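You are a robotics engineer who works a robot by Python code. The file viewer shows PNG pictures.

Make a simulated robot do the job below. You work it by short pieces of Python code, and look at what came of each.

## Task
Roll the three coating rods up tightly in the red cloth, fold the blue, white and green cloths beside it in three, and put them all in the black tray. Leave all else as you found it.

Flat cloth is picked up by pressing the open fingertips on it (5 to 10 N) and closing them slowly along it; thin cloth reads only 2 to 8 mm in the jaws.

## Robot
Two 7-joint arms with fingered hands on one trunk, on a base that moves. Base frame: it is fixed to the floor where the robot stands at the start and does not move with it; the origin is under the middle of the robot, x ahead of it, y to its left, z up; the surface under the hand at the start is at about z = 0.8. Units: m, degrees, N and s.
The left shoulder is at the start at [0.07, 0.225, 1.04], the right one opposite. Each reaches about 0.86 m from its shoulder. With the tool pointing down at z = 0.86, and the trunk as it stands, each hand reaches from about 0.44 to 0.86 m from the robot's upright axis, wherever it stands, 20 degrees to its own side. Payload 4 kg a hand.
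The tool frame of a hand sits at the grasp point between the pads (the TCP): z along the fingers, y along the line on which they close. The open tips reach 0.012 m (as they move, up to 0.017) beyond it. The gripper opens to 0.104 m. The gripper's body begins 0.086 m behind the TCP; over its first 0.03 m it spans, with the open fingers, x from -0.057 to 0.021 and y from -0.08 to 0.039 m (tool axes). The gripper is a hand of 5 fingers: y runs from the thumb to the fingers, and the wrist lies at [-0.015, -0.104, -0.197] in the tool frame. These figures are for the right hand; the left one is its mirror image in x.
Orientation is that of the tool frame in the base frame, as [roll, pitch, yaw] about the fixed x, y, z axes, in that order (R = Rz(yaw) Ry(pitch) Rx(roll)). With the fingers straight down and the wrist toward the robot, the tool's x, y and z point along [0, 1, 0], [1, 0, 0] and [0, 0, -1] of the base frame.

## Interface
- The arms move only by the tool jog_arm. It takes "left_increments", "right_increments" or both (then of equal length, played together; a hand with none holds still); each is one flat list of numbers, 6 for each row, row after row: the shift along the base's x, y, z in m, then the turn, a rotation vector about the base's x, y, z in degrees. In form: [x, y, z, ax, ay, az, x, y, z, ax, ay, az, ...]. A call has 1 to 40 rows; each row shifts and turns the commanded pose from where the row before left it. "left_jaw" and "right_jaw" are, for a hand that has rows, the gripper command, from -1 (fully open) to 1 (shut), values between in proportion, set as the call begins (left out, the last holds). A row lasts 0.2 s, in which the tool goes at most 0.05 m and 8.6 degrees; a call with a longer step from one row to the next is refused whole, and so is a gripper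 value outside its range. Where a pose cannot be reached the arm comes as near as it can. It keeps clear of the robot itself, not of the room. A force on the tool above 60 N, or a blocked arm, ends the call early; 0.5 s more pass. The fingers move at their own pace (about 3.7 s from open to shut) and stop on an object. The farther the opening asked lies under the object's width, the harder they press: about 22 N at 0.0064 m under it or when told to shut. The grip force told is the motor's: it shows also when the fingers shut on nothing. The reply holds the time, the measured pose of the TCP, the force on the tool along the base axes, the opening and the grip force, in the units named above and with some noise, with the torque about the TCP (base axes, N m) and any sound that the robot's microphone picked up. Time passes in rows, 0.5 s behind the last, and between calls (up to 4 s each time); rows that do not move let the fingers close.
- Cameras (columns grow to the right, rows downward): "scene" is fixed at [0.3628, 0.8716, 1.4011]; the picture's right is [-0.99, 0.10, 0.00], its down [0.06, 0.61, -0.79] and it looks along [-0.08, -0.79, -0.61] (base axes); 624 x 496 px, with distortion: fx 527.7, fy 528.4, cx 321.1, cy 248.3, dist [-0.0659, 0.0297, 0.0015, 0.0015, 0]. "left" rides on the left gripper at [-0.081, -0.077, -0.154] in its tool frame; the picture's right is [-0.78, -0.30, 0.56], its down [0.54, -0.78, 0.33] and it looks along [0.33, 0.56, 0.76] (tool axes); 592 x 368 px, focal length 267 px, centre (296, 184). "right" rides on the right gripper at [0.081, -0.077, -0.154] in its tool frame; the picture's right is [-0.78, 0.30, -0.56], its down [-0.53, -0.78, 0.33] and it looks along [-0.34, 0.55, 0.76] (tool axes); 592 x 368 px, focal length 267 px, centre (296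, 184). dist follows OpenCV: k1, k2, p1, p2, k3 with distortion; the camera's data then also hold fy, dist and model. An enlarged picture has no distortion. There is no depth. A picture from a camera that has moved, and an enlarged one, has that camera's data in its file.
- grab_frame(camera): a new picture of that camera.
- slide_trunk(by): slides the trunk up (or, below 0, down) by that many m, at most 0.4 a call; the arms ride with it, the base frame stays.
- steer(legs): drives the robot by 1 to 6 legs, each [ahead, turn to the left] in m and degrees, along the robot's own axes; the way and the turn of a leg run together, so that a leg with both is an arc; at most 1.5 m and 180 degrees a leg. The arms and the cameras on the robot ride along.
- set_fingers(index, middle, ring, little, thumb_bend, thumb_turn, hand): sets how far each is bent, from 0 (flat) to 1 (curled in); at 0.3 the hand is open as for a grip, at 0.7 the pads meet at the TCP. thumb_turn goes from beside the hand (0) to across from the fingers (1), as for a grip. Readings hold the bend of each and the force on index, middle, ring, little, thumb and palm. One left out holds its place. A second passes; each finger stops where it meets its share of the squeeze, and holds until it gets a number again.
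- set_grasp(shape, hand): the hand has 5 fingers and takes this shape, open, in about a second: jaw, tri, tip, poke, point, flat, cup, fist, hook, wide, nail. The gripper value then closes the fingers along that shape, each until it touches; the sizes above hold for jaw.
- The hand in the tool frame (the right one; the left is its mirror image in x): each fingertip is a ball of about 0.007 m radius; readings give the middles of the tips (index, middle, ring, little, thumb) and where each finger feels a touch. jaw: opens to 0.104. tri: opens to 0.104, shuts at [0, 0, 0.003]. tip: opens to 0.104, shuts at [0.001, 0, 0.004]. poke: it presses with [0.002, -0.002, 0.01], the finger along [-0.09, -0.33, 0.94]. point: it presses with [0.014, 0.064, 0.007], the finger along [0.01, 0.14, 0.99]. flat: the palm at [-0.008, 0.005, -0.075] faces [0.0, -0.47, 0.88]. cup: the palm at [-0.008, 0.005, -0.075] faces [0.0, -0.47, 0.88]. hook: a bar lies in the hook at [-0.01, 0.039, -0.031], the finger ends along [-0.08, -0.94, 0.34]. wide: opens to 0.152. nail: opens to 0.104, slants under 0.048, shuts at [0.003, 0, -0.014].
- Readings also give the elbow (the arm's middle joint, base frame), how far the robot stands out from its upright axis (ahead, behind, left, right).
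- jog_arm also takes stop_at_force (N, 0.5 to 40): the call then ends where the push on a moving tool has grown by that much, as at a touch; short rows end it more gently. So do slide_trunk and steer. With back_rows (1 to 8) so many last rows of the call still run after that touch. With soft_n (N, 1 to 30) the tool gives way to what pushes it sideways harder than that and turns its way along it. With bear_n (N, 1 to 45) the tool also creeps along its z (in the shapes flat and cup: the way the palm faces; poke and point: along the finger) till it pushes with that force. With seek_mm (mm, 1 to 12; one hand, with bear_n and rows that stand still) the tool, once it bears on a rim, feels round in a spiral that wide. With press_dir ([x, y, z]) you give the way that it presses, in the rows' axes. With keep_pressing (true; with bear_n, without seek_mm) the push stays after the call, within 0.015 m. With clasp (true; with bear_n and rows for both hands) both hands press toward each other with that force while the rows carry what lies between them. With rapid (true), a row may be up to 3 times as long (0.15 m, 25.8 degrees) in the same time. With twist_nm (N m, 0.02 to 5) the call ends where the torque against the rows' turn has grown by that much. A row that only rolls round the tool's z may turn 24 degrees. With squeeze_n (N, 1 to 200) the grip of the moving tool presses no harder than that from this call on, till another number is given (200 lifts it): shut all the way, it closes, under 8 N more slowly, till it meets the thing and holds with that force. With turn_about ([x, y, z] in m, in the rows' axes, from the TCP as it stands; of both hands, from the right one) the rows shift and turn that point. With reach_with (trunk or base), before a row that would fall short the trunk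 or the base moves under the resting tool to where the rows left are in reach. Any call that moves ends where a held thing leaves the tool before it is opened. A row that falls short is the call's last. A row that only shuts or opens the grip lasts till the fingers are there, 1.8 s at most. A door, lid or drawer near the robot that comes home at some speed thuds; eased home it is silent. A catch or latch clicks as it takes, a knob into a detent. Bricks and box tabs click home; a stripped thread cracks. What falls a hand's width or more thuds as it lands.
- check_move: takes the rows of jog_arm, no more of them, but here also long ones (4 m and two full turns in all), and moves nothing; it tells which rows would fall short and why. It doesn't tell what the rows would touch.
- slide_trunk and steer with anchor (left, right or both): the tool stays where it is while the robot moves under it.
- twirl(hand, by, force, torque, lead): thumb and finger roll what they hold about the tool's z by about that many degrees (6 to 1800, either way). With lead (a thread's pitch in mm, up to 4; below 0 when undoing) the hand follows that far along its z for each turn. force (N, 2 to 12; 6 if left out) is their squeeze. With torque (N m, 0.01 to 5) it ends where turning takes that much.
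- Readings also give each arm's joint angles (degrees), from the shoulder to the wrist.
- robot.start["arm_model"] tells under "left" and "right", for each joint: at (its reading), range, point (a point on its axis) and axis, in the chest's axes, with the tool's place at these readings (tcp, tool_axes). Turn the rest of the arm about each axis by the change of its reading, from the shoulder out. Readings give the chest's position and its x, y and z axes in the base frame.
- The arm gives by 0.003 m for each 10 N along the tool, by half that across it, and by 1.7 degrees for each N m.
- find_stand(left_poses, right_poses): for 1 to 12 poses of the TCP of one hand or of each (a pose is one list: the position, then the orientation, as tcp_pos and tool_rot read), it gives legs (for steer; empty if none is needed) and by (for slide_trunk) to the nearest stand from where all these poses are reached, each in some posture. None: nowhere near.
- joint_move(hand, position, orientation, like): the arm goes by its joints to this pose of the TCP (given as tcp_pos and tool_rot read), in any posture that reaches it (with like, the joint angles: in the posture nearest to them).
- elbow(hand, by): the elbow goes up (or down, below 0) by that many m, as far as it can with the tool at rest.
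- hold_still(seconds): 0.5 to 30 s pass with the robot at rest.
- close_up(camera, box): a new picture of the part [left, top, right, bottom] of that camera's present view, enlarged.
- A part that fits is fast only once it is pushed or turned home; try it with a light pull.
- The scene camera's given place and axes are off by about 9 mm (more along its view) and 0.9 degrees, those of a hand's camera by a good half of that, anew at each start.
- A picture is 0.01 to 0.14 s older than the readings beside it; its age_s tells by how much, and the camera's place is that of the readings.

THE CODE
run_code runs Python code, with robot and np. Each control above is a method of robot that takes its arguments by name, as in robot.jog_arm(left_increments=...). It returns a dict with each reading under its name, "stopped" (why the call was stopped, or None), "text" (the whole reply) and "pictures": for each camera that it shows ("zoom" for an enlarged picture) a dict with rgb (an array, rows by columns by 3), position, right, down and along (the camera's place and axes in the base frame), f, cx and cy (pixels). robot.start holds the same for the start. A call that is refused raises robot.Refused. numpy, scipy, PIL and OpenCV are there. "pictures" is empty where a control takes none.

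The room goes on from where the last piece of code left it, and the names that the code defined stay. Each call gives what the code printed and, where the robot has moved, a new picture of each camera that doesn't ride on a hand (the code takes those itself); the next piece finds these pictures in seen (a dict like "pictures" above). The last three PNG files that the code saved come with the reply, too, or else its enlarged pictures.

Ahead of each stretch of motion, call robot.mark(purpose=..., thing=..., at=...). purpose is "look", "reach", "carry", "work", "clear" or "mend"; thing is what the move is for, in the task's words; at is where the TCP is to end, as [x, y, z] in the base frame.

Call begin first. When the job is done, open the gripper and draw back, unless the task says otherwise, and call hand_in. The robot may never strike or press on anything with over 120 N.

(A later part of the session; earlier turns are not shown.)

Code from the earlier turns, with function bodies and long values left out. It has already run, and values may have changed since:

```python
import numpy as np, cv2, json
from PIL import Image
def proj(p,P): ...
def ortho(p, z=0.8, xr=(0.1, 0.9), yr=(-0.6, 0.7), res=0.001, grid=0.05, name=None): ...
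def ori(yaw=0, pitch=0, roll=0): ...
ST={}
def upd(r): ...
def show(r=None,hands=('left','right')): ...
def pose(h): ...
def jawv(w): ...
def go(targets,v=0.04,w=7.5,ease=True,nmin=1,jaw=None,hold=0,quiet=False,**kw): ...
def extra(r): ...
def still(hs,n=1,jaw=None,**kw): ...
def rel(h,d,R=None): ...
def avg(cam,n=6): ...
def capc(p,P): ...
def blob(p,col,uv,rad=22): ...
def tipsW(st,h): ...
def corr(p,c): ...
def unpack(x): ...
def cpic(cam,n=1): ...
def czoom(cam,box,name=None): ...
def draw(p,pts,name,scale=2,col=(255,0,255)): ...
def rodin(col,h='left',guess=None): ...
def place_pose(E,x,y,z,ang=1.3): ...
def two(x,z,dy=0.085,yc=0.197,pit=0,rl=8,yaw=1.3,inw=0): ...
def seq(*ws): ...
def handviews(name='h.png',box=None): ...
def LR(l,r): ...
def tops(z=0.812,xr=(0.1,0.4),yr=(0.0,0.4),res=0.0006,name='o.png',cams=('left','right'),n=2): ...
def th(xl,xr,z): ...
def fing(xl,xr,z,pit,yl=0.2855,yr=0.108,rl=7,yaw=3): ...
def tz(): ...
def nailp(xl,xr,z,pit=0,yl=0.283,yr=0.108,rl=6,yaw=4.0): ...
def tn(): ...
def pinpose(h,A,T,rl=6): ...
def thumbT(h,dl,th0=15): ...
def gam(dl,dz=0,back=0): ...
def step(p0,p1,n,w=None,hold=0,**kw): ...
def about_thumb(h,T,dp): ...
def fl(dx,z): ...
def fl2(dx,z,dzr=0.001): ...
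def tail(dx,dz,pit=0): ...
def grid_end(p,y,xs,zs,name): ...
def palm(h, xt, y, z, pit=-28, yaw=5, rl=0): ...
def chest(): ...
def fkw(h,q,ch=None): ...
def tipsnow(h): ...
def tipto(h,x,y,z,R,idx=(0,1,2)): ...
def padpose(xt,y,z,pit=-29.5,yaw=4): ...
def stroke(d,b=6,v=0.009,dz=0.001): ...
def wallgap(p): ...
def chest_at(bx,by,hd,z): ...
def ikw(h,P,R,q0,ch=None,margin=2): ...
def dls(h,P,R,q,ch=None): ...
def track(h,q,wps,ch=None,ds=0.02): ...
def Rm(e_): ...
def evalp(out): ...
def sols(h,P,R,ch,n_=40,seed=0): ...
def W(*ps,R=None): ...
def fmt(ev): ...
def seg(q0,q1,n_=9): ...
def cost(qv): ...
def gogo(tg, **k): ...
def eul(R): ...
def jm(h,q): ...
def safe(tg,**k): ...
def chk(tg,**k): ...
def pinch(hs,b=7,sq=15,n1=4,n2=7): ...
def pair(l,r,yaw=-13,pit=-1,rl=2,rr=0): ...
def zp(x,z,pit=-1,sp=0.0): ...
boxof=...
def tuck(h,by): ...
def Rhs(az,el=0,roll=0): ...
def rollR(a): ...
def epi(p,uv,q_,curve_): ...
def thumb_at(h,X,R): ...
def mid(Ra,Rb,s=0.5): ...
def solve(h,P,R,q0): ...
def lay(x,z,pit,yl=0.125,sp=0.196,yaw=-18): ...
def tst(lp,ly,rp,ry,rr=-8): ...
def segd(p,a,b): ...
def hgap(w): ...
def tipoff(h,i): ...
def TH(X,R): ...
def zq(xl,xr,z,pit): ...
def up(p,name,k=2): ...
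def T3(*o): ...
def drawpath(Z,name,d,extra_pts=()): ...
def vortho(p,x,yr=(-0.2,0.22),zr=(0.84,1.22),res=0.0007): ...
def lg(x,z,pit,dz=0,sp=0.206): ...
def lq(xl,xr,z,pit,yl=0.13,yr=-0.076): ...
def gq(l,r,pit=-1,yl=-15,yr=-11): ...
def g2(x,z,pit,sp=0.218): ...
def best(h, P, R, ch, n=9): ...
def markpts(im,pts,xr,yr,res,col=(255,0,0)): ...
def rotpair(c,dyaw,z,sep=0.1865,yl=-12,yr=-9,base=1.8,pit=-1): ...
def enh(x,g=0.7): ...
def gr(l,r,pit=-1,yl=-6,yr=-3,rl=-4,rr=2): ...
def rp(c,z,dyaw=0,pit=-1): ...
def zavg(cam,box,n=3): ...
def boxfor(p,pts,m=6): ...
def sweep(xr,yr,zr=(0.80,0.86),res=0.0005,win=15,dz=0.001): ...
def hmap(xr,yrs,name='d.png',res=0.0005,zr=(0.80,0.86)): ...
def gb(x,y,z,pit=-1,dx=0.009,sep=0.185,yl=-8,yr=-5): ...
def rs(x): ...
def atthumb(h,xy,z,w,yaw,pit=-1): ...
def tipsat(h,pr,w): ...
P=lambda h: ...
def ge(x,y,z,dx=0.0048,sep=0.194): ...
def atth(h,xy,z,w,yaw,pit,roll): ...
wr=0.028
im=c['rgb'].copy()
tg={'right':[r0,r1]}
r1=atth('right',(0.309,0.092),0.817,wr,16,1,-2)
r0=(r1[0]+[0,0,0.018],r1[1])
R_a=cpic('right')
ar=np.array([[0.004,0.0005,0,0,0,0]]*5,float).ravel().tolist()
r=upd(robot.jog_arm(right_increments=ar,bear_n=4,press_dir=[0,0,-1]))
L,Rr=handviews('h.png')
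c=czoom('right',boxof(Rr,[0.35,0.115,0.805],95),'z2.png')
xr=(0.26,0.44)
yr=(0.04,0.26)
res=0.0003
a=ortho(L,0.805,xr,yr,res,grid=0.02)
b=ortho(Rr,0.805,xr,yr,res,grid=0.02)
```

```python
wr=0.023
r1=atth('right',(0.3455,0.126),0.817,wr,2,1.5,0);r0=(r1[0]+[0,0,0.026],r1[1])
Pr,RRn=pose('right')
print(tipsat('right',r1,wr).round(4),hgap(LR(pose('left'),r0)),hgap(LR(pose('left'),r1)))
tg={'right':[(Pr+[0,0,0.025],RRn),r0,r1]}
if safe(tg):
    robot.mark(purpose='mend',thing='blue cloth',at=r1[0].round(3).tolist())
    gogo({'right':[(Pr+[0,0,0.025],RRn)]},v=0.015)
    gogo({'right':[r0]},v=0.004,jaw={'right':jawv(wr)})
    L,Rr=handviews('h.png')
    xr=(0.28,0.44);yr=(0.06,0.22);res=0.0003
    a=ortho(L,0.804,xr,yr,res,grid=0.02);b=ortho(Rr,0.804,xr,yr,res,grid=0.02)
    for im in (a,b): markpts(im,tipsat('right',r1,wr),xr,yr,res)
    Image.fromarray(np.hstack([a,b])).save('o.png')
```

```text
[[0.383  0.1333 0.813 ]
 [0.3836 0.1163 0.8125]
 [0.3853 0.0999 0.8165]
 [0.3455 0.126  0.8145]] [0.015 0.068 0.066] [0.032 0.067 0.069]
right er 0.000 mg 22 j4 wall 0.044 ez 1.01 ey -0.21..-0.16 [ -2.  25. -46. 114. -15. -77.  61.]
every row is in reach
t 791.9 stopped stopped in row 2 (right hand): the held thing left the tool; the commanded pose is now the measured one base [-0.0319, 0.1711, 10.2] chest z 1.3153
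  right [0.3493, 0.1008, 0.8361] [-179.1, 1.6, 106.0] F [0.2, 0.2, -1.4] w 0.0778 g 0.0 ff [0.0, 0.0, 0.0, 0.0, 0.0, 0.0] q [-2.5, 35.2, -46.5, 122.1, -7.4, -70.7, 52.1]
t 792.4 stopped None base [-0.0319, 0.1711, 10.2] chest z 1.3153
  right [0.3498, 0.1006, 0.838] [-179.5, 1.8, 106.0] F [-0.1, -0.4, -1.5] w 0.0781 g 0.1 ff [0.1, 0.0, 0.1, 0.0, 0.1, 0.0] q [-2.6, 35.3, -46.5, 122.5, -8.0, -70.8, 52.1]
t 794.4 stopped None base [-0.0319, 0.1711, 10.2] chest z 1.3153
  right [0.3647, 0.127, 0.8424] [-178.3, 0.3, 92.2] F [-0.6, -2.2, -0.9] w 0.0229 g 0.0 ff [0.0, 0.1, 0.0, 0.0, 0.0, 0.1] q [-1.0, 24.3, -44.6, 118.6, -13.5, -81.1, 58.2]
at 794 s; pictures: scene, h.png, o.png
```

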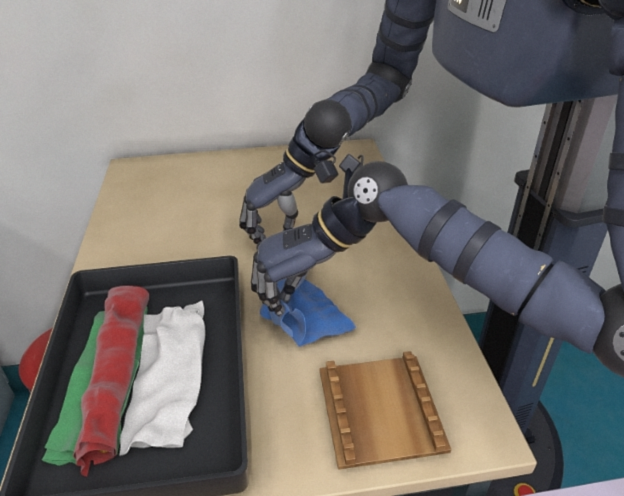

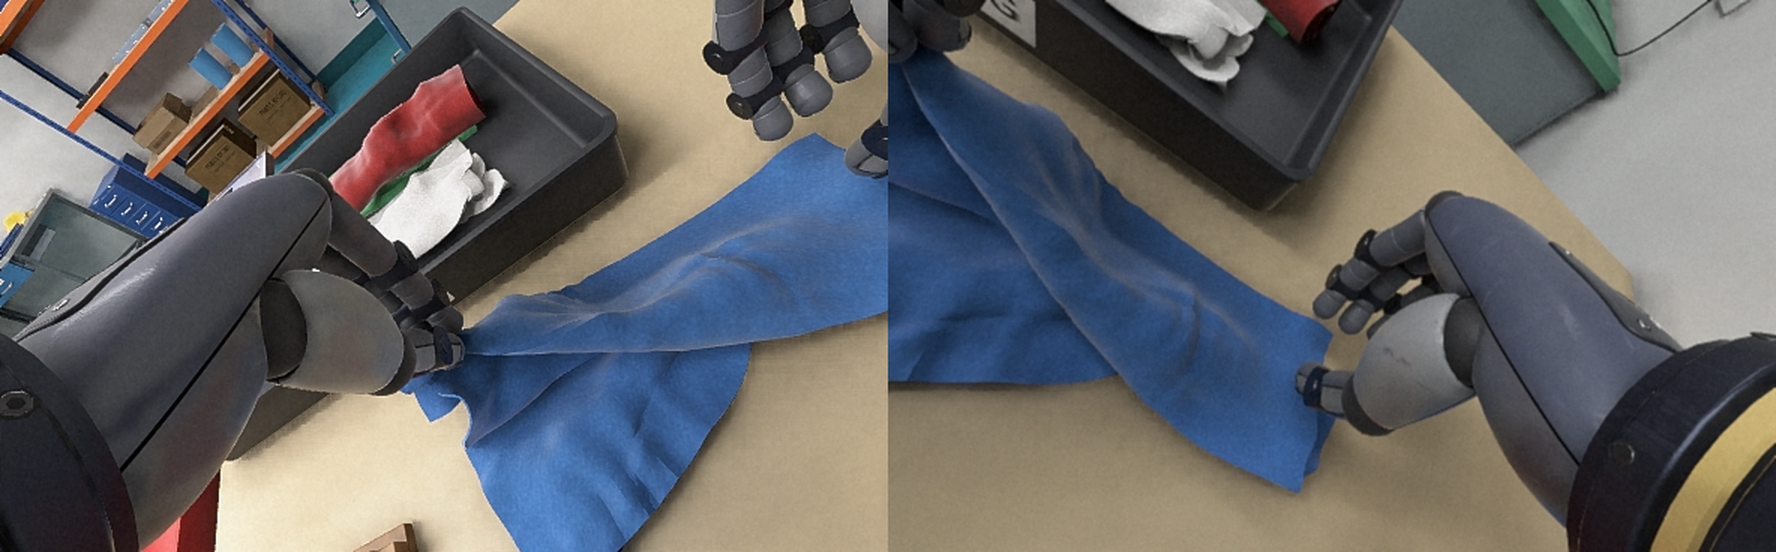

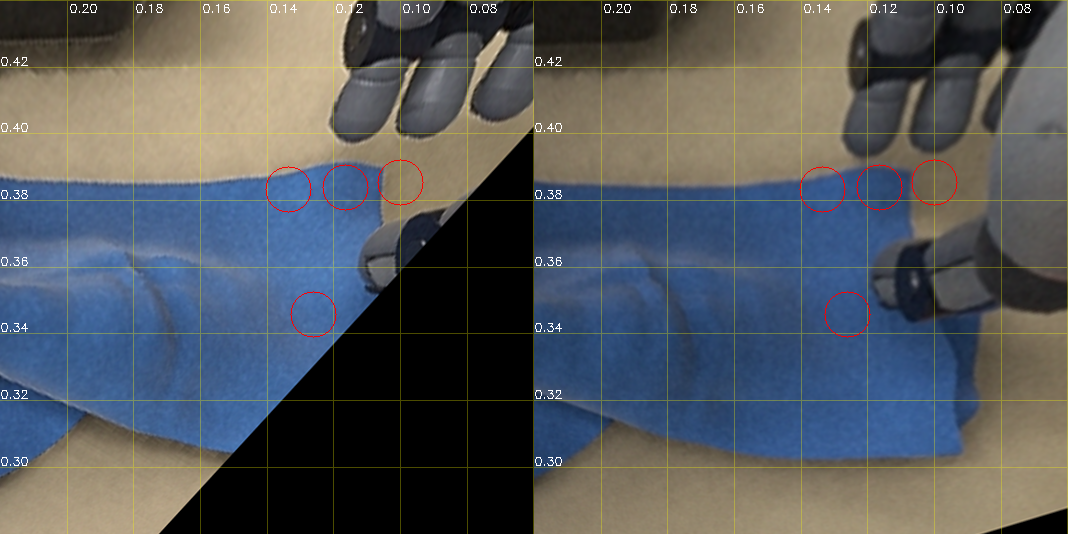

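```python
r1=atth('right',(0.3445,0.126),0.817,wr,2,1.5,0)
gogo({'right':[r1]},v=0.012)
pinch(['right'],b=8,sq=15,n1=4,n2=6)
if ST['right_grasp_force']>10:
    go({'right':[(np.array([0.363,0.124,0.862]),ori(2,-3,0))]},v=0.012)
L,Rr=handviews('h.png')
Z=czoom('scene',[240,205,360,360],'z.png')
```

```text
t 795.7 stopped None base [-0.0319, 0.1711, 10.2] chest z 1.3153
  right [0.3641, 0.1265, 0.8172] [-178.8, -0.2, 91.7] F [0.8, 0.3, 1.8] w 0.0229 g 0.1 ff [0.1, 0.0, 0.0, 0.0, 0.0, 0.0] q [-2.5, 24.1, -44.9, 114.6, -15.6, -76.2, 60.5]
t 796.6 stopped None base [-0.0319, 0.1711, 10.2] chest z 1.3154
  right [0.3642, 0.1268, 0.8143] [-178.8, -0.2, 91.7] F [-0.4, -0.3, 6.9] w 0.023 g 0.0 ff [0.1, 0.0, 0.1, 0.0, 0.1, 0.0] q [-2.5, 24.0, -44.9, 114.0, -15.7, -75.7, 60.6]
right [0.8094 0.8093 0.8136 0.8117]
t 799.2 stopped None base [-0.032, 0.1711, 10.2] chest z 1.3153
  right [0.3647, 0.127, 0.8137] [-179.1, -0.3, 91.7] F [-0.6, 0.5, 7.1] w 0.0 g 14.6 ff [0.0, 0.0, 0.0, 0.1, 0.0, 0.0] q [-2.6, 24.0, -44.9, 113.8, -15.9, -75.3, 60.7]
right [[0.365, 0.133, 0.81], [0.367, 0.116, 0.81], [0.366, 0.099, 0.813], [0.362, 0.125, 0.813]]
t 800.7 stopped None base [-0.0319, 0.1711, 10.2] chest z 1.3153
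  right [0.3621, 0.123, 0.8589] [177.3, 0.2, 92.0] F [0.2, 0.4, -1.5] w 0.0 g 14.6 ff [0.0, 0.0, 0.1, 0.0, 0.0, 0.1] q [-3.7, 25.0, -44.7, 122.3, -18.9, -80.4, 58.9]
at 801 s; pictures: scene, h.png, z.png
```

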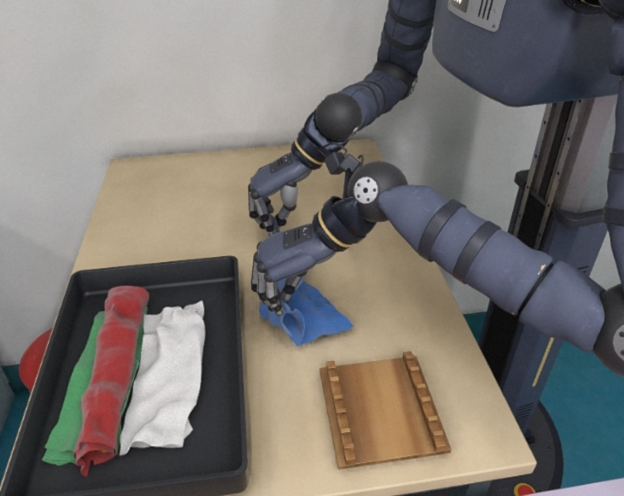

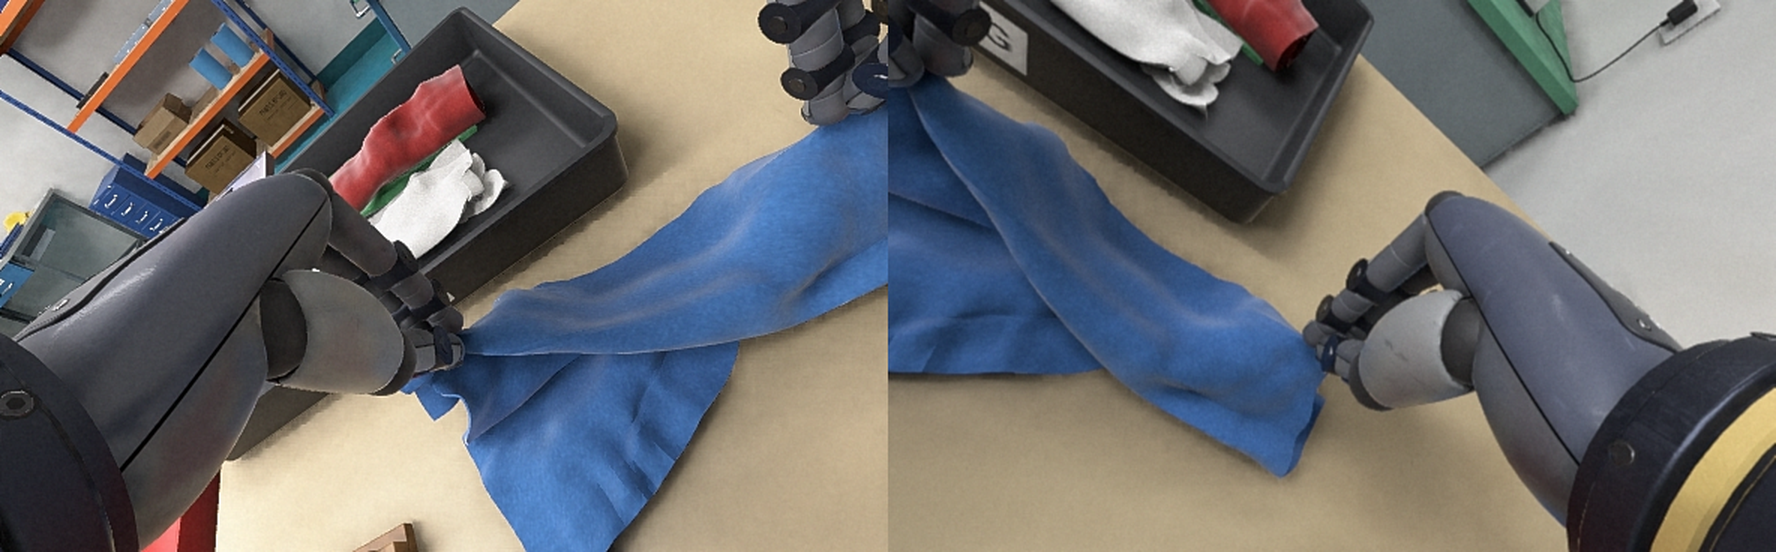

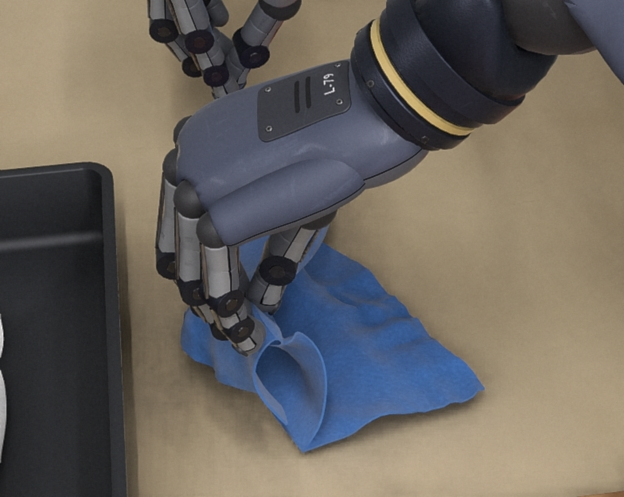

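```python
c=czoom('right',boxof(Rr,[0.358,0.125,0.845],75))
d=czoom('left',[440,20,592,150])
Image.fromarray(np.hstack([rs(d),rs(c)])).save('z2.png')
print(tipsW(ST,'right').round(4).tolist())
```

```text
[[0.3645, 0.1296, 0.8549], [0.3651, 0.1121, 0.855], [0.3632, 0.095, 0.8581], [0.3649, 0.0803, 0.8714], [0.3606, 0.1207, 0.8569]]
at 801 s; pictures: z2.png
```

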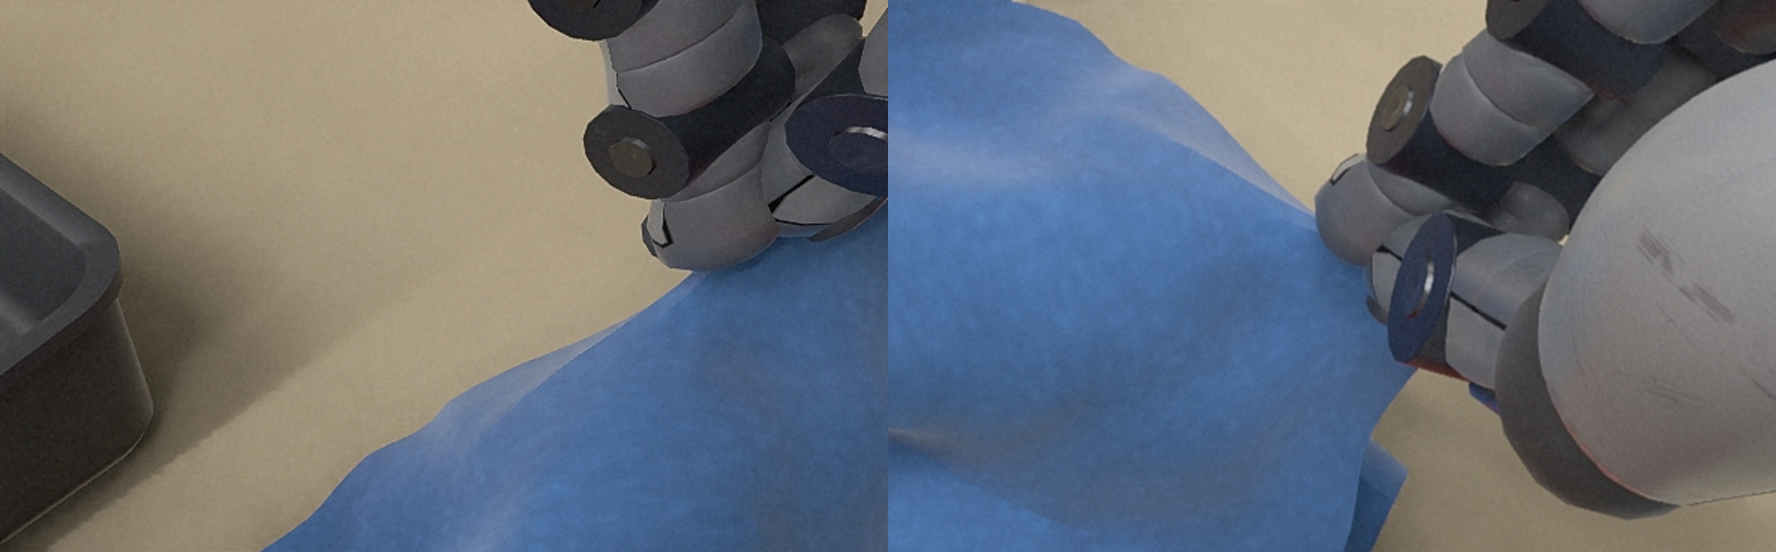

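```python
def gh(x,y,z,pit=-7,sep=0.19,dx=0.006,yl=-3,yr=0): return gr((x-dx/2,y+sep/2,z),(x+dx/2,y-sep/2,z),pit,yl,yr,-3,1)
for bx,by,cz in ((-0.15,0.15,1.316),(-0.2,0.141,1.316),(-0.15,0.15,1.40)):
    ch=chest_at(bx,by,10.2,cz);print(bx,cz)
    for x,y,z,p in ((0.38,0.21,1.06,-7),(0.38,0.21,1.06,-25),(0.28,0.21,0.92,-15),(0.19,0.21,0.83,-7),(0.31,0.21,0.815,-1),(0.475,0.37,0.99,-7),(0.56,0.37,0.90,-7),(0.485,0.37,0.83,-7)):
        g=gh(x,y,z,p);o=[best(h,g[h][0],g[h][1],ch) for h in g]
        print('  ',x,z,p,[None if b is None else b[:4] for b in o])
```

```text
-0.15 1.316
   0.38 1.06 -7 [(23, 6, 0.728, [31.0, 11.0, -30.0, 115.0, 13.0, -92.0, 26.0]), (12, 6, 0.083, [41.0, 30.0, -49.0, 123.0, 14.0, -103.0, 63.0])]
   0.38 1.06 -25 [(22, 4, 0.737, [19.0, 14.0, -32.0, 122.0, -0.0, -72.0, 28.0]), (15, 4, 0.176, [11.0, 9.0, -29.0, 129.0, -25.0, -84.0, 35.0])]
   0.28 0.92 -15 [(21, 4, 0.741, [-4.0, 18.0, -32.0, 123.0, -7.0, -61.0, 29.0]), (18, 4, 0.16, [-13.0, 8.0, -32.0, 126.0, -34.0, -71.0, 43.0])]
   0.19 0.83 -7 [(24, 4, 0.745, [-18.0, 21.0, -32.0, 120.0, -11.0, -53.0, 31.0]), (24, 4, 0.153, [-27.0, 8.0, -33.0, 120.0, -40.0, -61.0, 50.0])]
   0.31 0.815 -1 [(35, 2, 0.712, [4.0, 12.0, -31.0, 99.0, 2.0, -60.0, 22.0]), (28, 2, 0.18, [-5.0, 5.0, -25.0, 105.0, -20.0, -67.0, 39.0])]
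   0.475 0.99 -7 [(48, 2, 0.806, [37.0, 25.0, -26.0, 85.0, 32.0, -66.0, 10.0]), (20, 2, 0.266, [42.0, -3.0, -44.0, 79.0, -8.0, -84.0, 53.0])]
   0.56 0.9 -7 [(37, 2, 0.754, [50.0, 14.0, -35.0, 45.0, 38.0, -42.0, -1.0]), (17, 2, 0.292, [54.0, -6.0, -55.0, 40.0, 2.0, -56.0, 62.0])]
   0.485 0.83 -7 [(43, 2, 0.777, [34.0, 20.0, -33.0, 60.0, 33.0, -39.0, 4.0]), (20, 2, 0.269, [41.0, -3.0, -57.0, 52.0, -8.0, -59.0, 70.0])]
-0.2 1.316
   0.38 1.06 -7 [(28, 6, 0.714, [36.0, 9.0, -29.0, 104.0, 14.0, -87.0, 23.0]), (18, 6, 0.086, [46.0, 28.0, -49.0, 113.0, 16.0, -97.0, 61.0])]
   0.38 1.06 -25 [(32, 4, 0.724, [25.0, 12.0, -30.0, 112.0, 3.0, -68.0, 26.0]), (25, 4, 0.181, [17.0, 7.0, -27.0, 119.0, -22.0, -81.0, 35.0])]
   0.28 0.92 -15 [(29, 4, 0.726, [4.0, 16.0, -30.0, 115.0, -2.0, -60.0, 26.0]), (25, 4, 0.171, [-5.0, 6.0, -29.0, 119.0, -29.0, -71.0, 40.0])]
   0.19 0.83 -7 [(30, 4, 0.73, [-10.0, 18.0, -30.0, 114.0, -5.0, -54.0, 27.0]), (28, 2, 0.166, [-19.0, 5.0, -30.0, 115.0, -34.0, -63.0, 46.0])]
   0.31 0.815 -1 [(33, 2, 0.702, [12.0, 10.0, -31.0, 90.0, 5.0, -58.0, 21.0]), (27, 2, 0.185, [3.0, 4.0, -24.0, 97.0, -16.0, -66.0, 38.0])]
   0.475 0.99 -7 [(44, 2, 0.786, [46.0, 21.0, -29.0, 70.0, 35.0, -60.0, 6.0]), (20, 2, 0.266, [51.0, -3.0, -48.0, 64.0, -0.0, -76.0, 56.0])]
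   0.56 0.9 -7 [None, None]
   0.485 0.83 -7 [(36, 4, 0.746, [46.0, 14.0, -39.0, 38.0, 44.0, -32.0, -6.0]), (12, 2, 0.314, [51.0, -11.0, -56.0, 28.0, -5.0, -46.0, 69.0])]
-0.15 1.4
   0.38 1.06 -7 [(34, 2, 0.722, [21.0, 11.0, -31.0, 109.0, 8.0, -79.0, 24.0]), (26, 6, 0.181, [12.0, 8.0, -25.0, 117.0, -12.0, -89.0, 34.0])]
   0.38 1.06 -25 [(30, 4, 0.727, [9.0, 14.0, -31.0, 114.0, -6.0, -56.0, 28.0]), (24, 4, 0.174, [1.0, 7.0, -27.0, 120.0, -31.0, -67.0, 40.0])]
   0.28 0.92 -15 [(35, 4, 0.721, [-8.0, 15.0, -30.0, 109.0, -11.0, -45.0, 29.0]), (27, 2, 0.18, [-18.0, 4.0, -26.0, 112.0, -39.0, -53.0, 47.0])]
   0.19 0.83 -7 [(40, 2, 0.723, [-18.0, 17.0, -31.0, 103.0, -15.0, -38.0, 33.0]), (24, 2, 0.189, [-28.0, 1.0, -25.0, 103.0, -45.0, -44.0, 53.0])]
   0.31 0.815 -1 [(32, 2, 0.695, [4.0, 9.0, -31.0, 83.0, -1.0, -45.0, 22.0]), (25, 2, 0.198, [-6.0, 2.0, -22.0, 89.0, -24.0, -51.0, 42.0])]
   0.475 0.99 -7 [(46, 2, 0.794, [33.0, 23.0, -28.0, 76.0, 31.0, -53.0, 8.0]), (22, 2, 0.256, [40.0, -1.0, -51.0, 69.0, -8.0, -73.0, 62.0])]
   0.56 0.9 -7 [None, None]
   0.485 0.83 -7 [(33, 4, 0.749, [40.0, 15.0, -45.0, 35.0, 50.0, -20.0, -7.0]), (8, 2, 0.338, [44.0, -15.0, -58.0, 17.0, -18.0, -37.0, 82.0])]
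at 801 s; pictures: none, as the robot has not moved
```

```python
robot.mark(purpose='mend',thing='blue cloth',at=[0.375,0.305,1.05])
print(ST['right_elbow'])
r=upd(robot.steer(legs=[[-0.115,0]],anchor='both'));show();extra(r);print(ST['right_elbow'])
ws=[gh(0.365,0.213,0.93,-10),gh(0.37,0.213,0.99,-17),gh(0.375,0.213,1.05,-22)]
tg=seq(*ws);print(safe(tg),[hgap(w)[0] for w in ws])
```

```text
[0.098, -0.163, 1.01]
t 804.1 stopped None base [-0.1413, 0.1483, 10.1] chest z 1.3159
  left [0.3606, 0.302, 0.8746] [173.0, 3.1, 86.9] F [0.3, 1.1, 1.0] w 0.0 g 15.1 ff [0.1, 0.1, 0.1, 0.0, 0.1, 0.1] q [21.0, 23.3, -48.5, 101.4, 5.6, -61.0, 42.4]
  right [0.363, 0.1228, 0.8592] [177.3, 0.1, 91.9] F [1.2, -0.5, -0.8] w 0.0 g 15.1 ff [0.0, 0.0, 0.0, 0.0, 0.1, 0.1] q [11.7, 19.2, -40.3, 105.3, -8.6, -76.3, 52.6]
[0.062, -0.139, 1.01]
left er 0.000 mg 21 j4 wall 0.598 ez 1.03 ey 0.53..0.54 [ 27.  26. -43. 123.   4. -74.  43.]
right er 0.000 mg 15 j4 wall 0.114 ez 1.01 ey -0.15..-0.13 [ 19.  19. -39. 129. -18. -92.  49.]
every row is in reach
True [np.float64(0.012), np.float64(0.012), np.float64(0.012)]
at 804 s; pictures: scene
```

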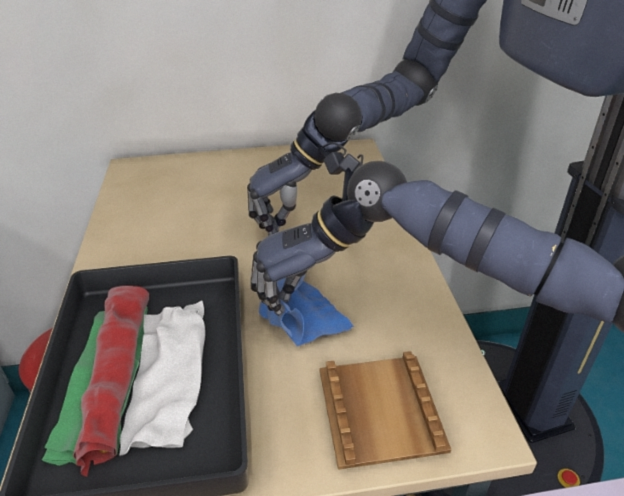

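```python
r=go(tg,v=0.02)
L,Rr=handviews('h.png')
Z=czoom('scene',[200,130,400,370],'z.png')
```

```text
t 806.8 stopped None base [-0.1413, 0.1483, 10.1] chest z 1.3157
  left [0.3723, 0.308, 1.0501] [158.1, 3.0, 86.9] F [0.2, -0.5, 0.6] w 0.0 g 14.7 ff [0.0, 0.0, 0.1, 0.1, 0.0, 0.0] q [27.1, 25.9, -42.9, 122.9, 4.4, -73.9, 43.0]
  right [0.3782, 0.1174, 1.05] [158.3, -0.7, 90.0] F [0.1, 0.5, -1.2] w 0.0 g 3.5 ff [0.0, 0.0, 0.0, 0.0, 0.1, 0.1] q [18.9, 19.5, -39.4, 128.8, -18.0, -92.5, 48.6]
at 808 s; pictures: scene, h.png, z.png
```

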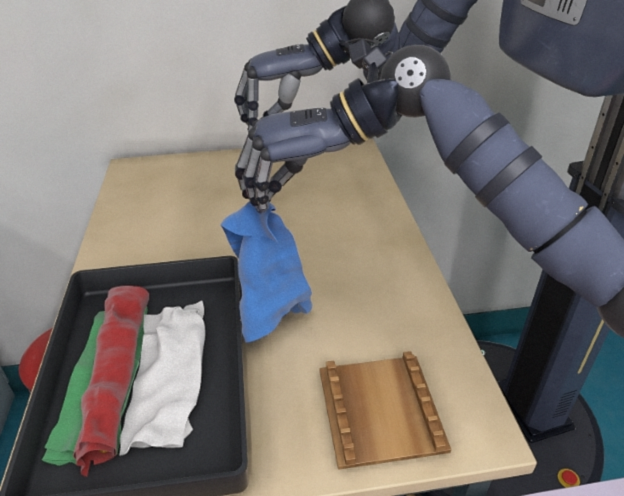

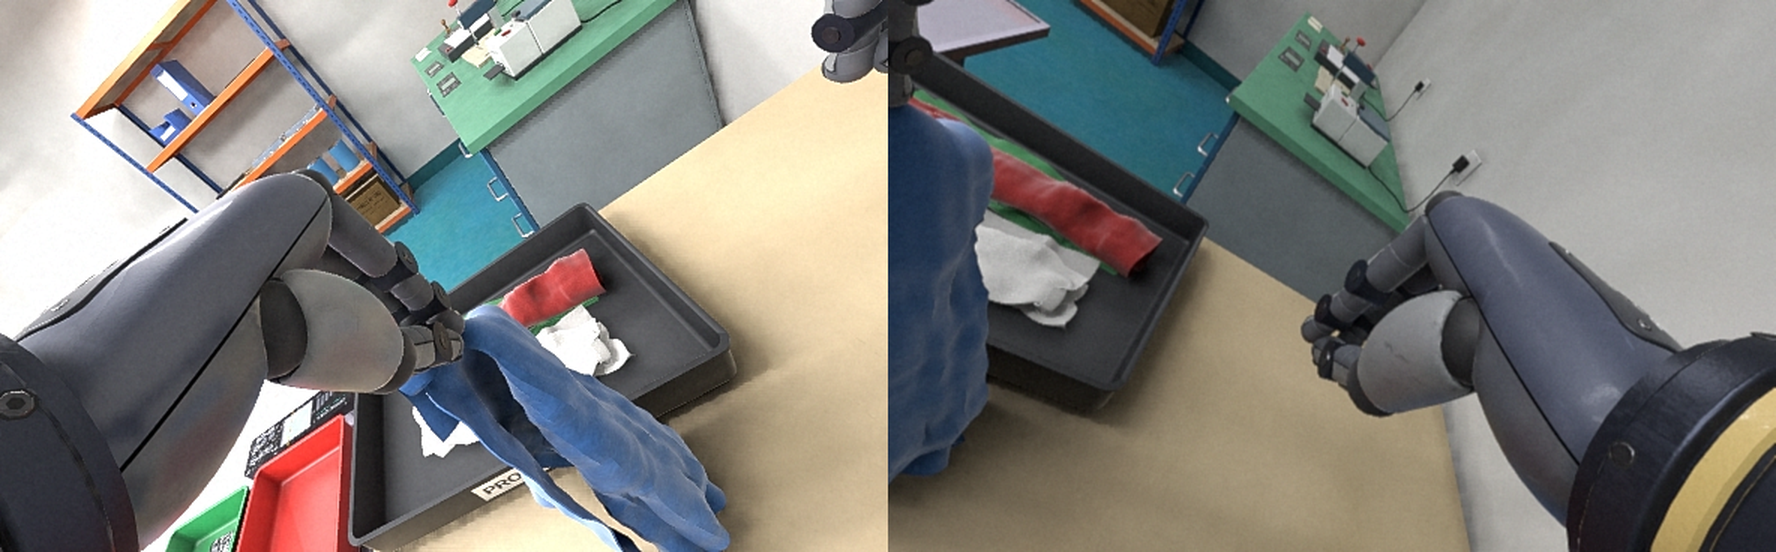

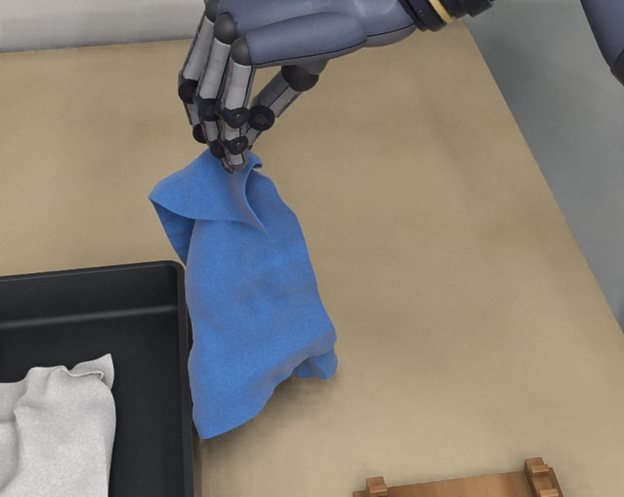

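```python
S=cpic('scene');Z=czoom('scene',[205,190,335,355],'z.png')
ZL=czoom('left',[250,170,570,368],'zl.png');ZR=czoom('right',[0,40,200,368],'zr.png')
for p in (Z,ZL,ZR): print(p['position'].round(3),p['rgb'].shape)
```

```text
[0.361 0.862 1.393] (497, 624, 3)
[0.239 0.244 1.16 ] (368, 592, 3)
[0.243 0.195 1.167] (368, 592, 3)
at 808 s; pictures: z.png, zl.png, zr.png
```

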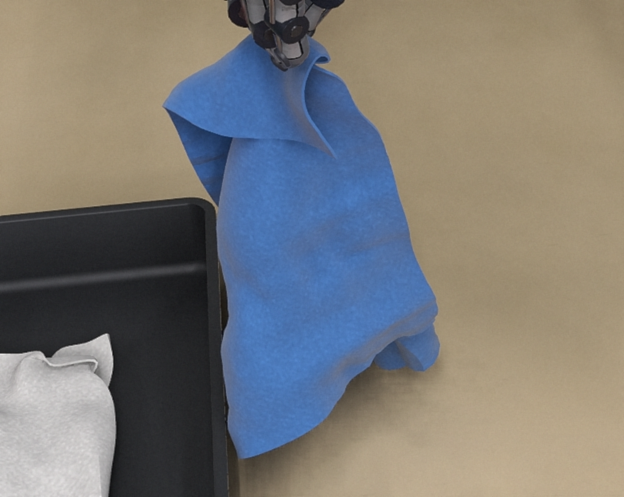

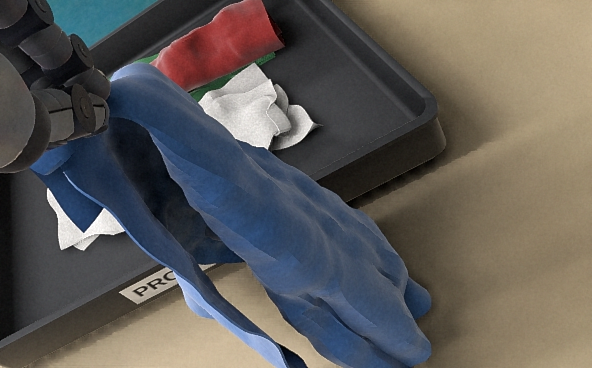

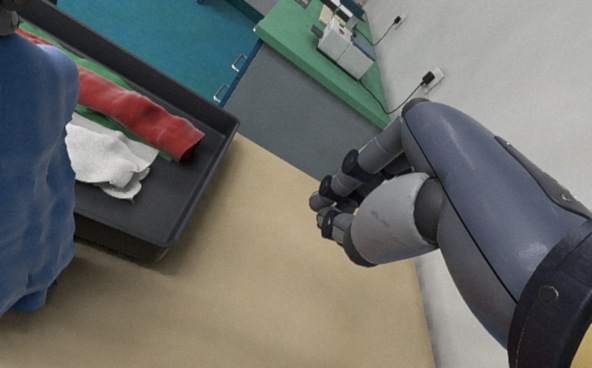

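```python
Lp=lambda x,y,z,p,yaw=-3:(np.array([x,y,z]),ori(yaw,p,-3))
Rp=lambda x,y,z,p,yaw=0:(np.array([x,y,z]),ori(yaw,p,1))
ws=[LR(Lp(0.33,0.24,1.08,-25,-8),Rp(0.38,0.04,1.04,-20,-5)),LR(Lp(0.275,0.165,1.08,-28,-15),Rp(0.37,-0.03,1.0,-15,-8)),
    LR(Lp(0.30,0.21,1.01,-22,-10),Rp(0.36,-0.01,0.96,-10,-6)),LR(Lp(0.372,0.335,0.875,-7),Rp(0.35,0.06,0.93,-5,-2))]
print([hgap(w) for w in ws])
tg=seq(*ws);print(safe(tg))
```

```text
[array([0.067, 0.09 , 0.084]), array([0.138, 0.124, 0.077]), array([0.104, 0.123, 0.098]), array([0.105, 0.166, 0.166])]
left er 0.000 mg 10 j4 wall 0.501 ez 1.02 ey 0.47..0.55 [ 24.  28. -50. 100.  11. -58.  43.]
right er 0.000 mg 11 j4 wall 0.013 ez 1.02 ey -0.25..-0.15 [  7.  27. -32. 122.  -5. -85.  51.]
every row is in reach
False
at 808 s; pictures: scene
```

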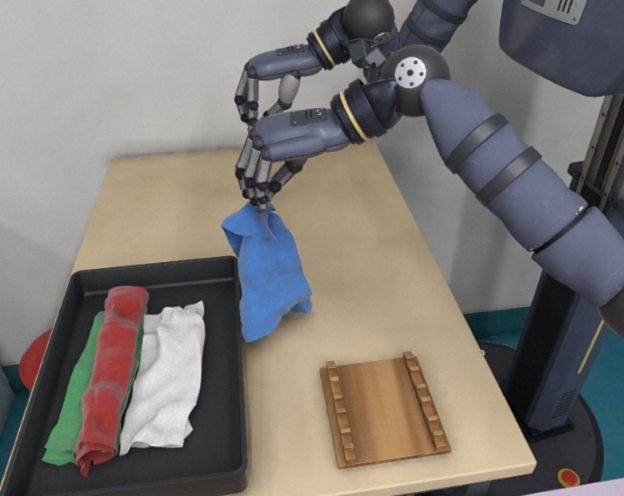

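```python
ws=[LR(Lp(0.33,0.24,1.085,-25,-8),Rp(0.40,0.055,1.04,-20,-7)),LR(Lp(0.275,0.165,1.085,-28,-15),Rp(0.41,0.0,1.01,-17,-12)),
    LR(Lp(0.30,0.21,1.01,-22,-10),Rp(0.40,0.01,0.97,-12,-10)),LR(Lp(0.372,0.335,0.875,-7),Rp(0.37,0.06,0.93,-5,-5))]
print([hgap(w) for w in ws])
tg=seq(*ws)
if safe(tg):
    robot.mark(purpose='mend',thing='blue cloth',at=[0.372,0.335,0.875])
    go(seq(*ws[:2]),v=0.025,jaw={'right':jawv(0.035)})
    Z1=czoom('scene',[220,100,420,370],'z1.png')
    go(seq(*ws[2:]),v=0.02)
    print(ST['right_elbow'])
    L,Rr=handviews('h.png')
    Z=czoom('scene',[220,180,420,370],'z.png')
```

```text
[array([0.08 , 0.076, 0.062]), array([0.167, 0.116, 0.059]), array([0.127, 0.112, 0.069]), array([0.102, 0.164, 0.165])]
left er 0.000 mg 9 j4 wall 0.501 ez 1.02 ey 0.47..0.55 [ 25.  28. -50. 100.  11. -58.  43.]
right er 0.000 mg 15 j4 wall 0.061 ez 1.02 ey -0.20..-0.14 [ 10.  25. -31. 119.  -5. -86.  52.]
every row is in reach
t 810.4 stopped None base [-0.1413, 0.1483, 10.1] chest z 1.3162
  left [0.2748, 0.1651, 1.0848] [152.1, 2.9, 75.3] F [-1.1, 0.2, 2.0] w 0.0 g 14.9 ff [0.0, 0.0, 0.1, 0.0, 0.1, 0.1] q [24.1, 13.2, -60.8, 134.9, -13.1, -83.5, 43.5]
  right [0.4104, 0.0008, 1.0095] [162.8, -1.3, 78.2] F [-0.1, 1.5, 1.2] w 0.0362 g 0.0 ff [0.1, 0.0, 0.0, 0.0, 0.1, 0.0] q [11.3, 29.5, -24.8, 125.4, -9.9, -87.0, 53.1]
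t 814.7 stopped None base [-0.1413, 0.1483, 10.1] chest z 1.3156
  left [0.3723, 0.3352, 0.8749] [172.8, 3.2, 87.0] F [0.0, 0.0, 1.1] w 0.0 g 14.7 ff [0.0, 0.0, 0.0, 0.1, 0.0, 0.0] q [24.9, 28.8, -50.8, 100.0, 10.7, -57.3, 44.2]
  right [0.3702, 0.0599, 0.9301] [175.0, -1.0, 84.8] F [0.1, -1.0, 1.1] w 0.0362 g 0.1 ff [0.0, 0.0, 0.0, 0.0, 0.0, 0.0] q [9.3, 23.8, -30.5, 118.7, -5.9, -85.6, 50.9]
[0.055, -0.169, 1.017]
at 815 s; pictures: scene, z1.png, h.png, z.png
```

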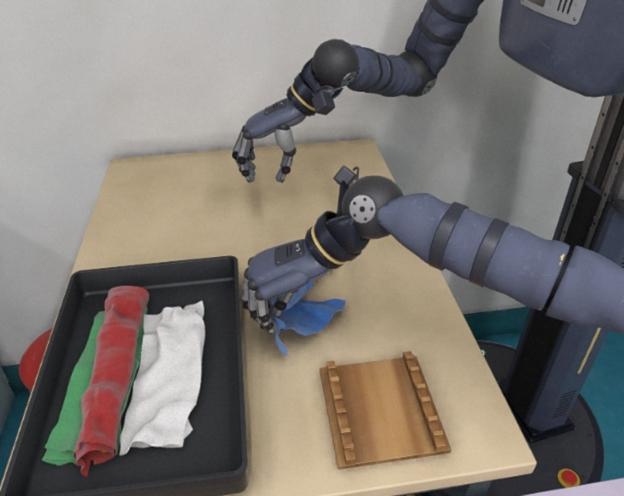

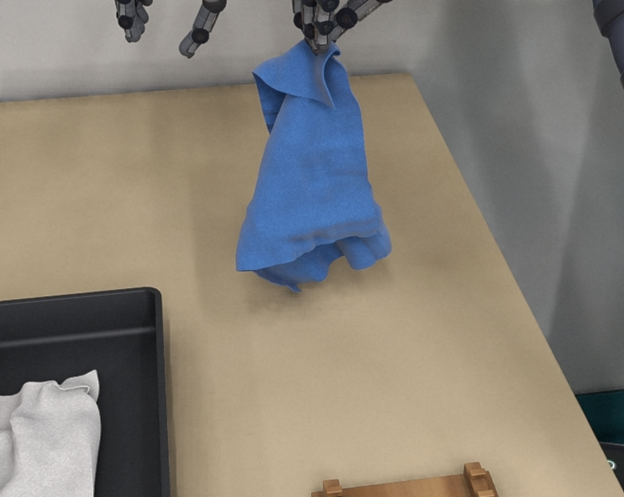

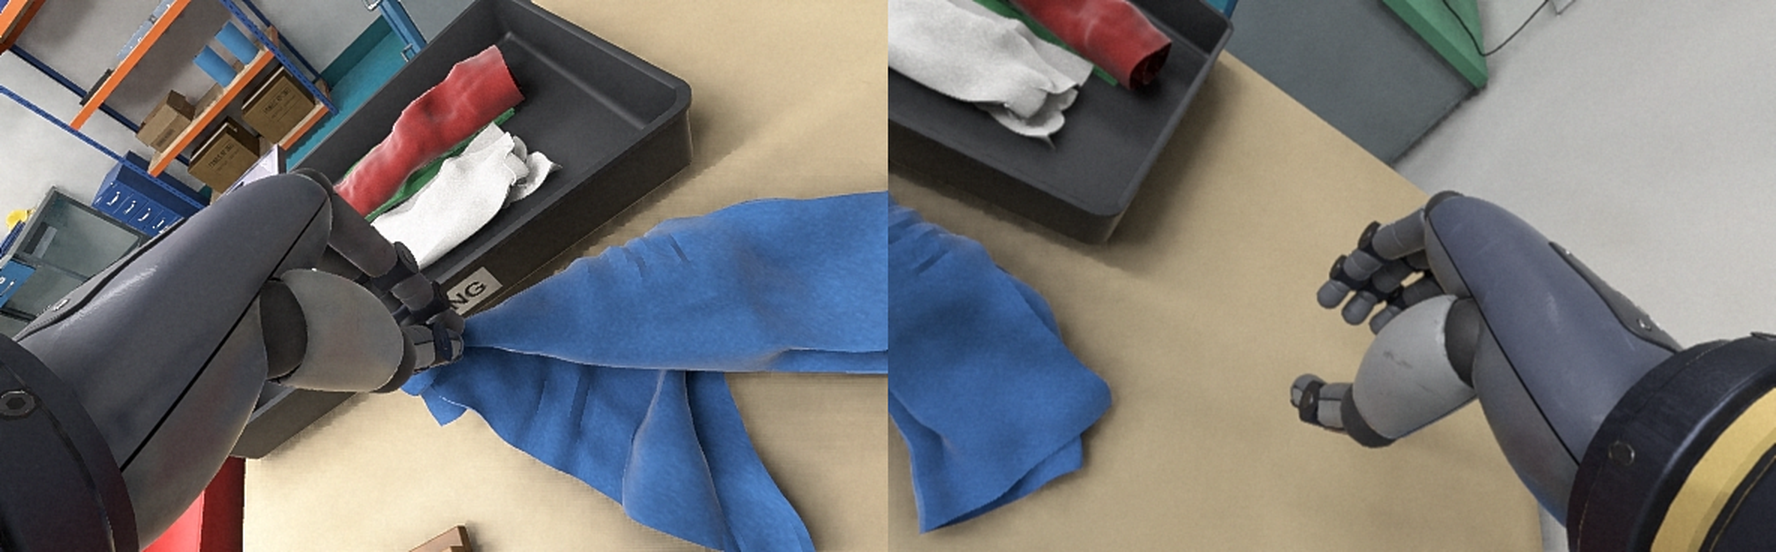

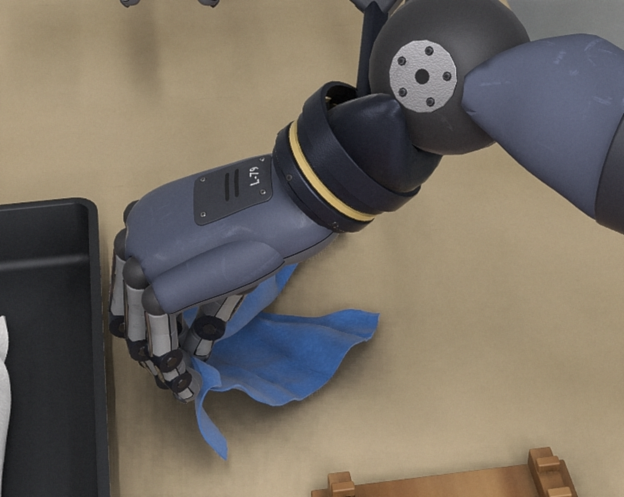

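```python
S=cpic('scene')
xr=(0.18,0.43);yr=(0.05,0.38);res=0.0005
Image.fromarray(np.hstack([ortho(p,0.807,xr,yr,res,grid=0.02) for p in (L,Rr,S)])).save('o.png')
c=czoom('right',[0,120,240,368],'zr.png');d=czoom('left',[300,110,592,368],'zl.png')
```

```text
at 815 s; pictures: o.png, zr.png, zl.png
```

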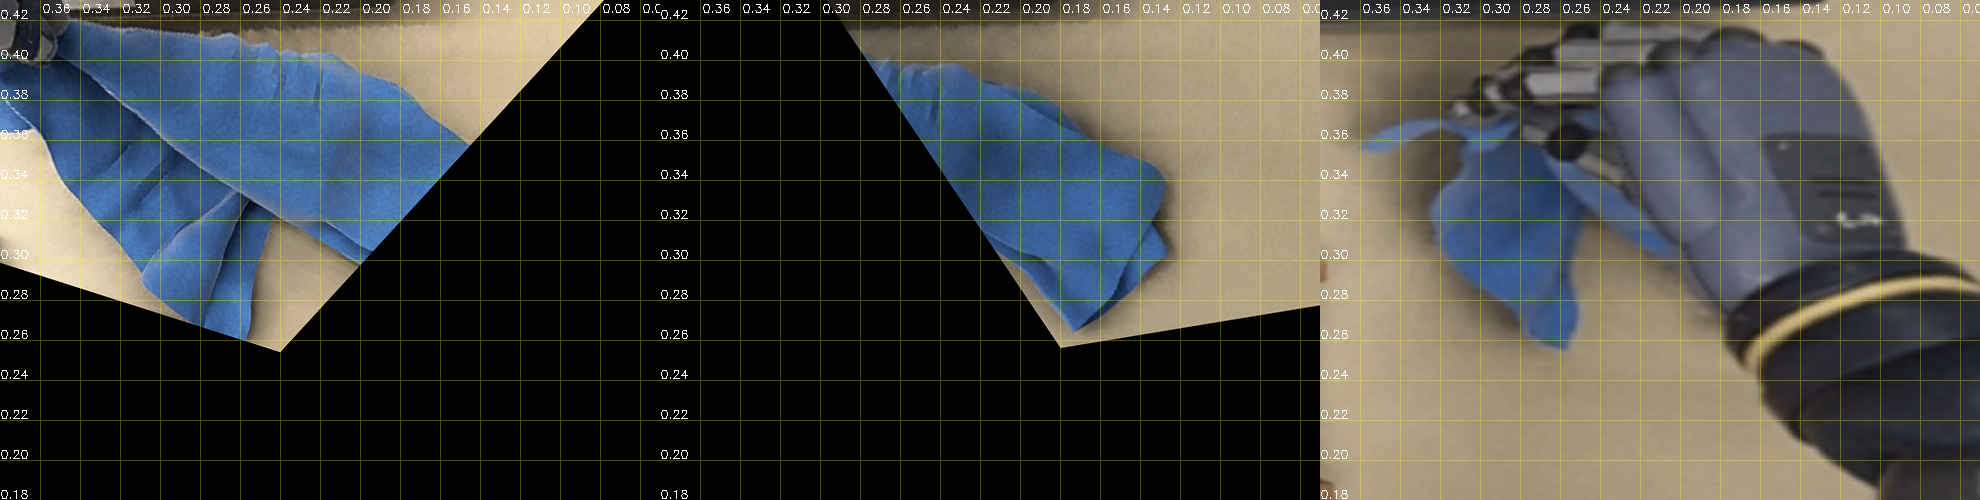

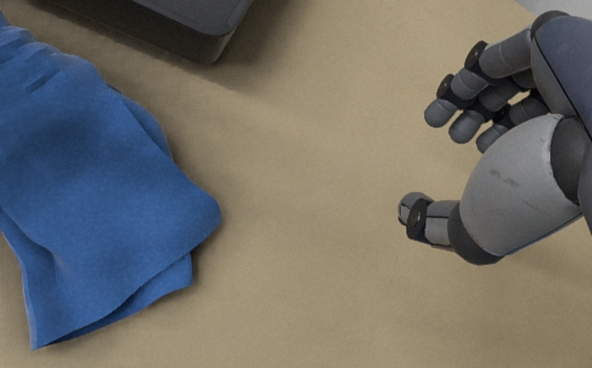

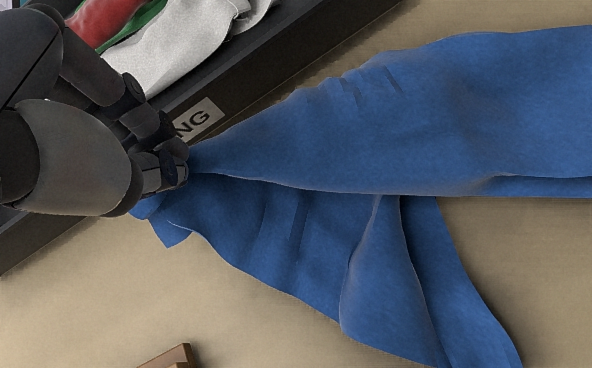

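```python
wr=0.018
r1=atth('right',(0.338,0.139),0.818,wr,-10,-9,1);r0=(r1[0]+[0,-0.003,0.03],r1[1])
print(r1[0],tipsat('right',r1,wr).round(4),hgap(LR(pose('left'),r0)),hgap(LR(pose('left'),r1)))
tg={'right':[r0,r1]}
if safe(tg):
    robot.mark(purpose='mend',thing='blue cloth',at=r1[0].round(3).tolist())
    gogo({'right':[r0]},v=0.025,jaw={'right':jawv(wr)})
    L,Rr=handviews('h.png')
    xr=(0.24,0.42);yr=(0.07,0.25);res=0.0003
    a=ortho(L,0.806,xr,yr,res,grid=0.02);b=ortho(Rr,0.806,xr,yr,res,grid=0.02)
    for im in (a,b): markpts(im,tipsat('right',r1,wr),xr,yr,res)
    Image.fromarray(np.hstack([a,b])).save('o.png')
```

```text
[0.35386196 0.13610402 0.818     ] [[0.371  0.1392 0.8172]
 [0.3681 0.1224 0.8164]
 [0.3656 0.1061 0.8202]
 [0.338  0.139  0.8124]] [0.02  0.079 0.079] [0.041 0.079 0.081]
right er 0.000 mg 27 j4 wall 0.101 ez 0.99 ey -0.16..-0.10 [  6.  12. -42.  97. -29. -73.  68.]
every row is in reach
t 816.2 stopped None base [-0.1413, 0.1483, 10.1] chest z 1.3157
  right [0.3537, 0.133, 0.8481] [170.9, -0.8, 80.2] F [1.1, -0.9, 1.4] w 0.0196 g 0.0 ff [0.0, 0.0, 0.1, 0.1, 0.0, 0.1] q [6.7, 12.4, -41.1, 102.8, -26.9, -77.4, 64.5]
at 816 s; pictures: scene, h.png, o.png
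```

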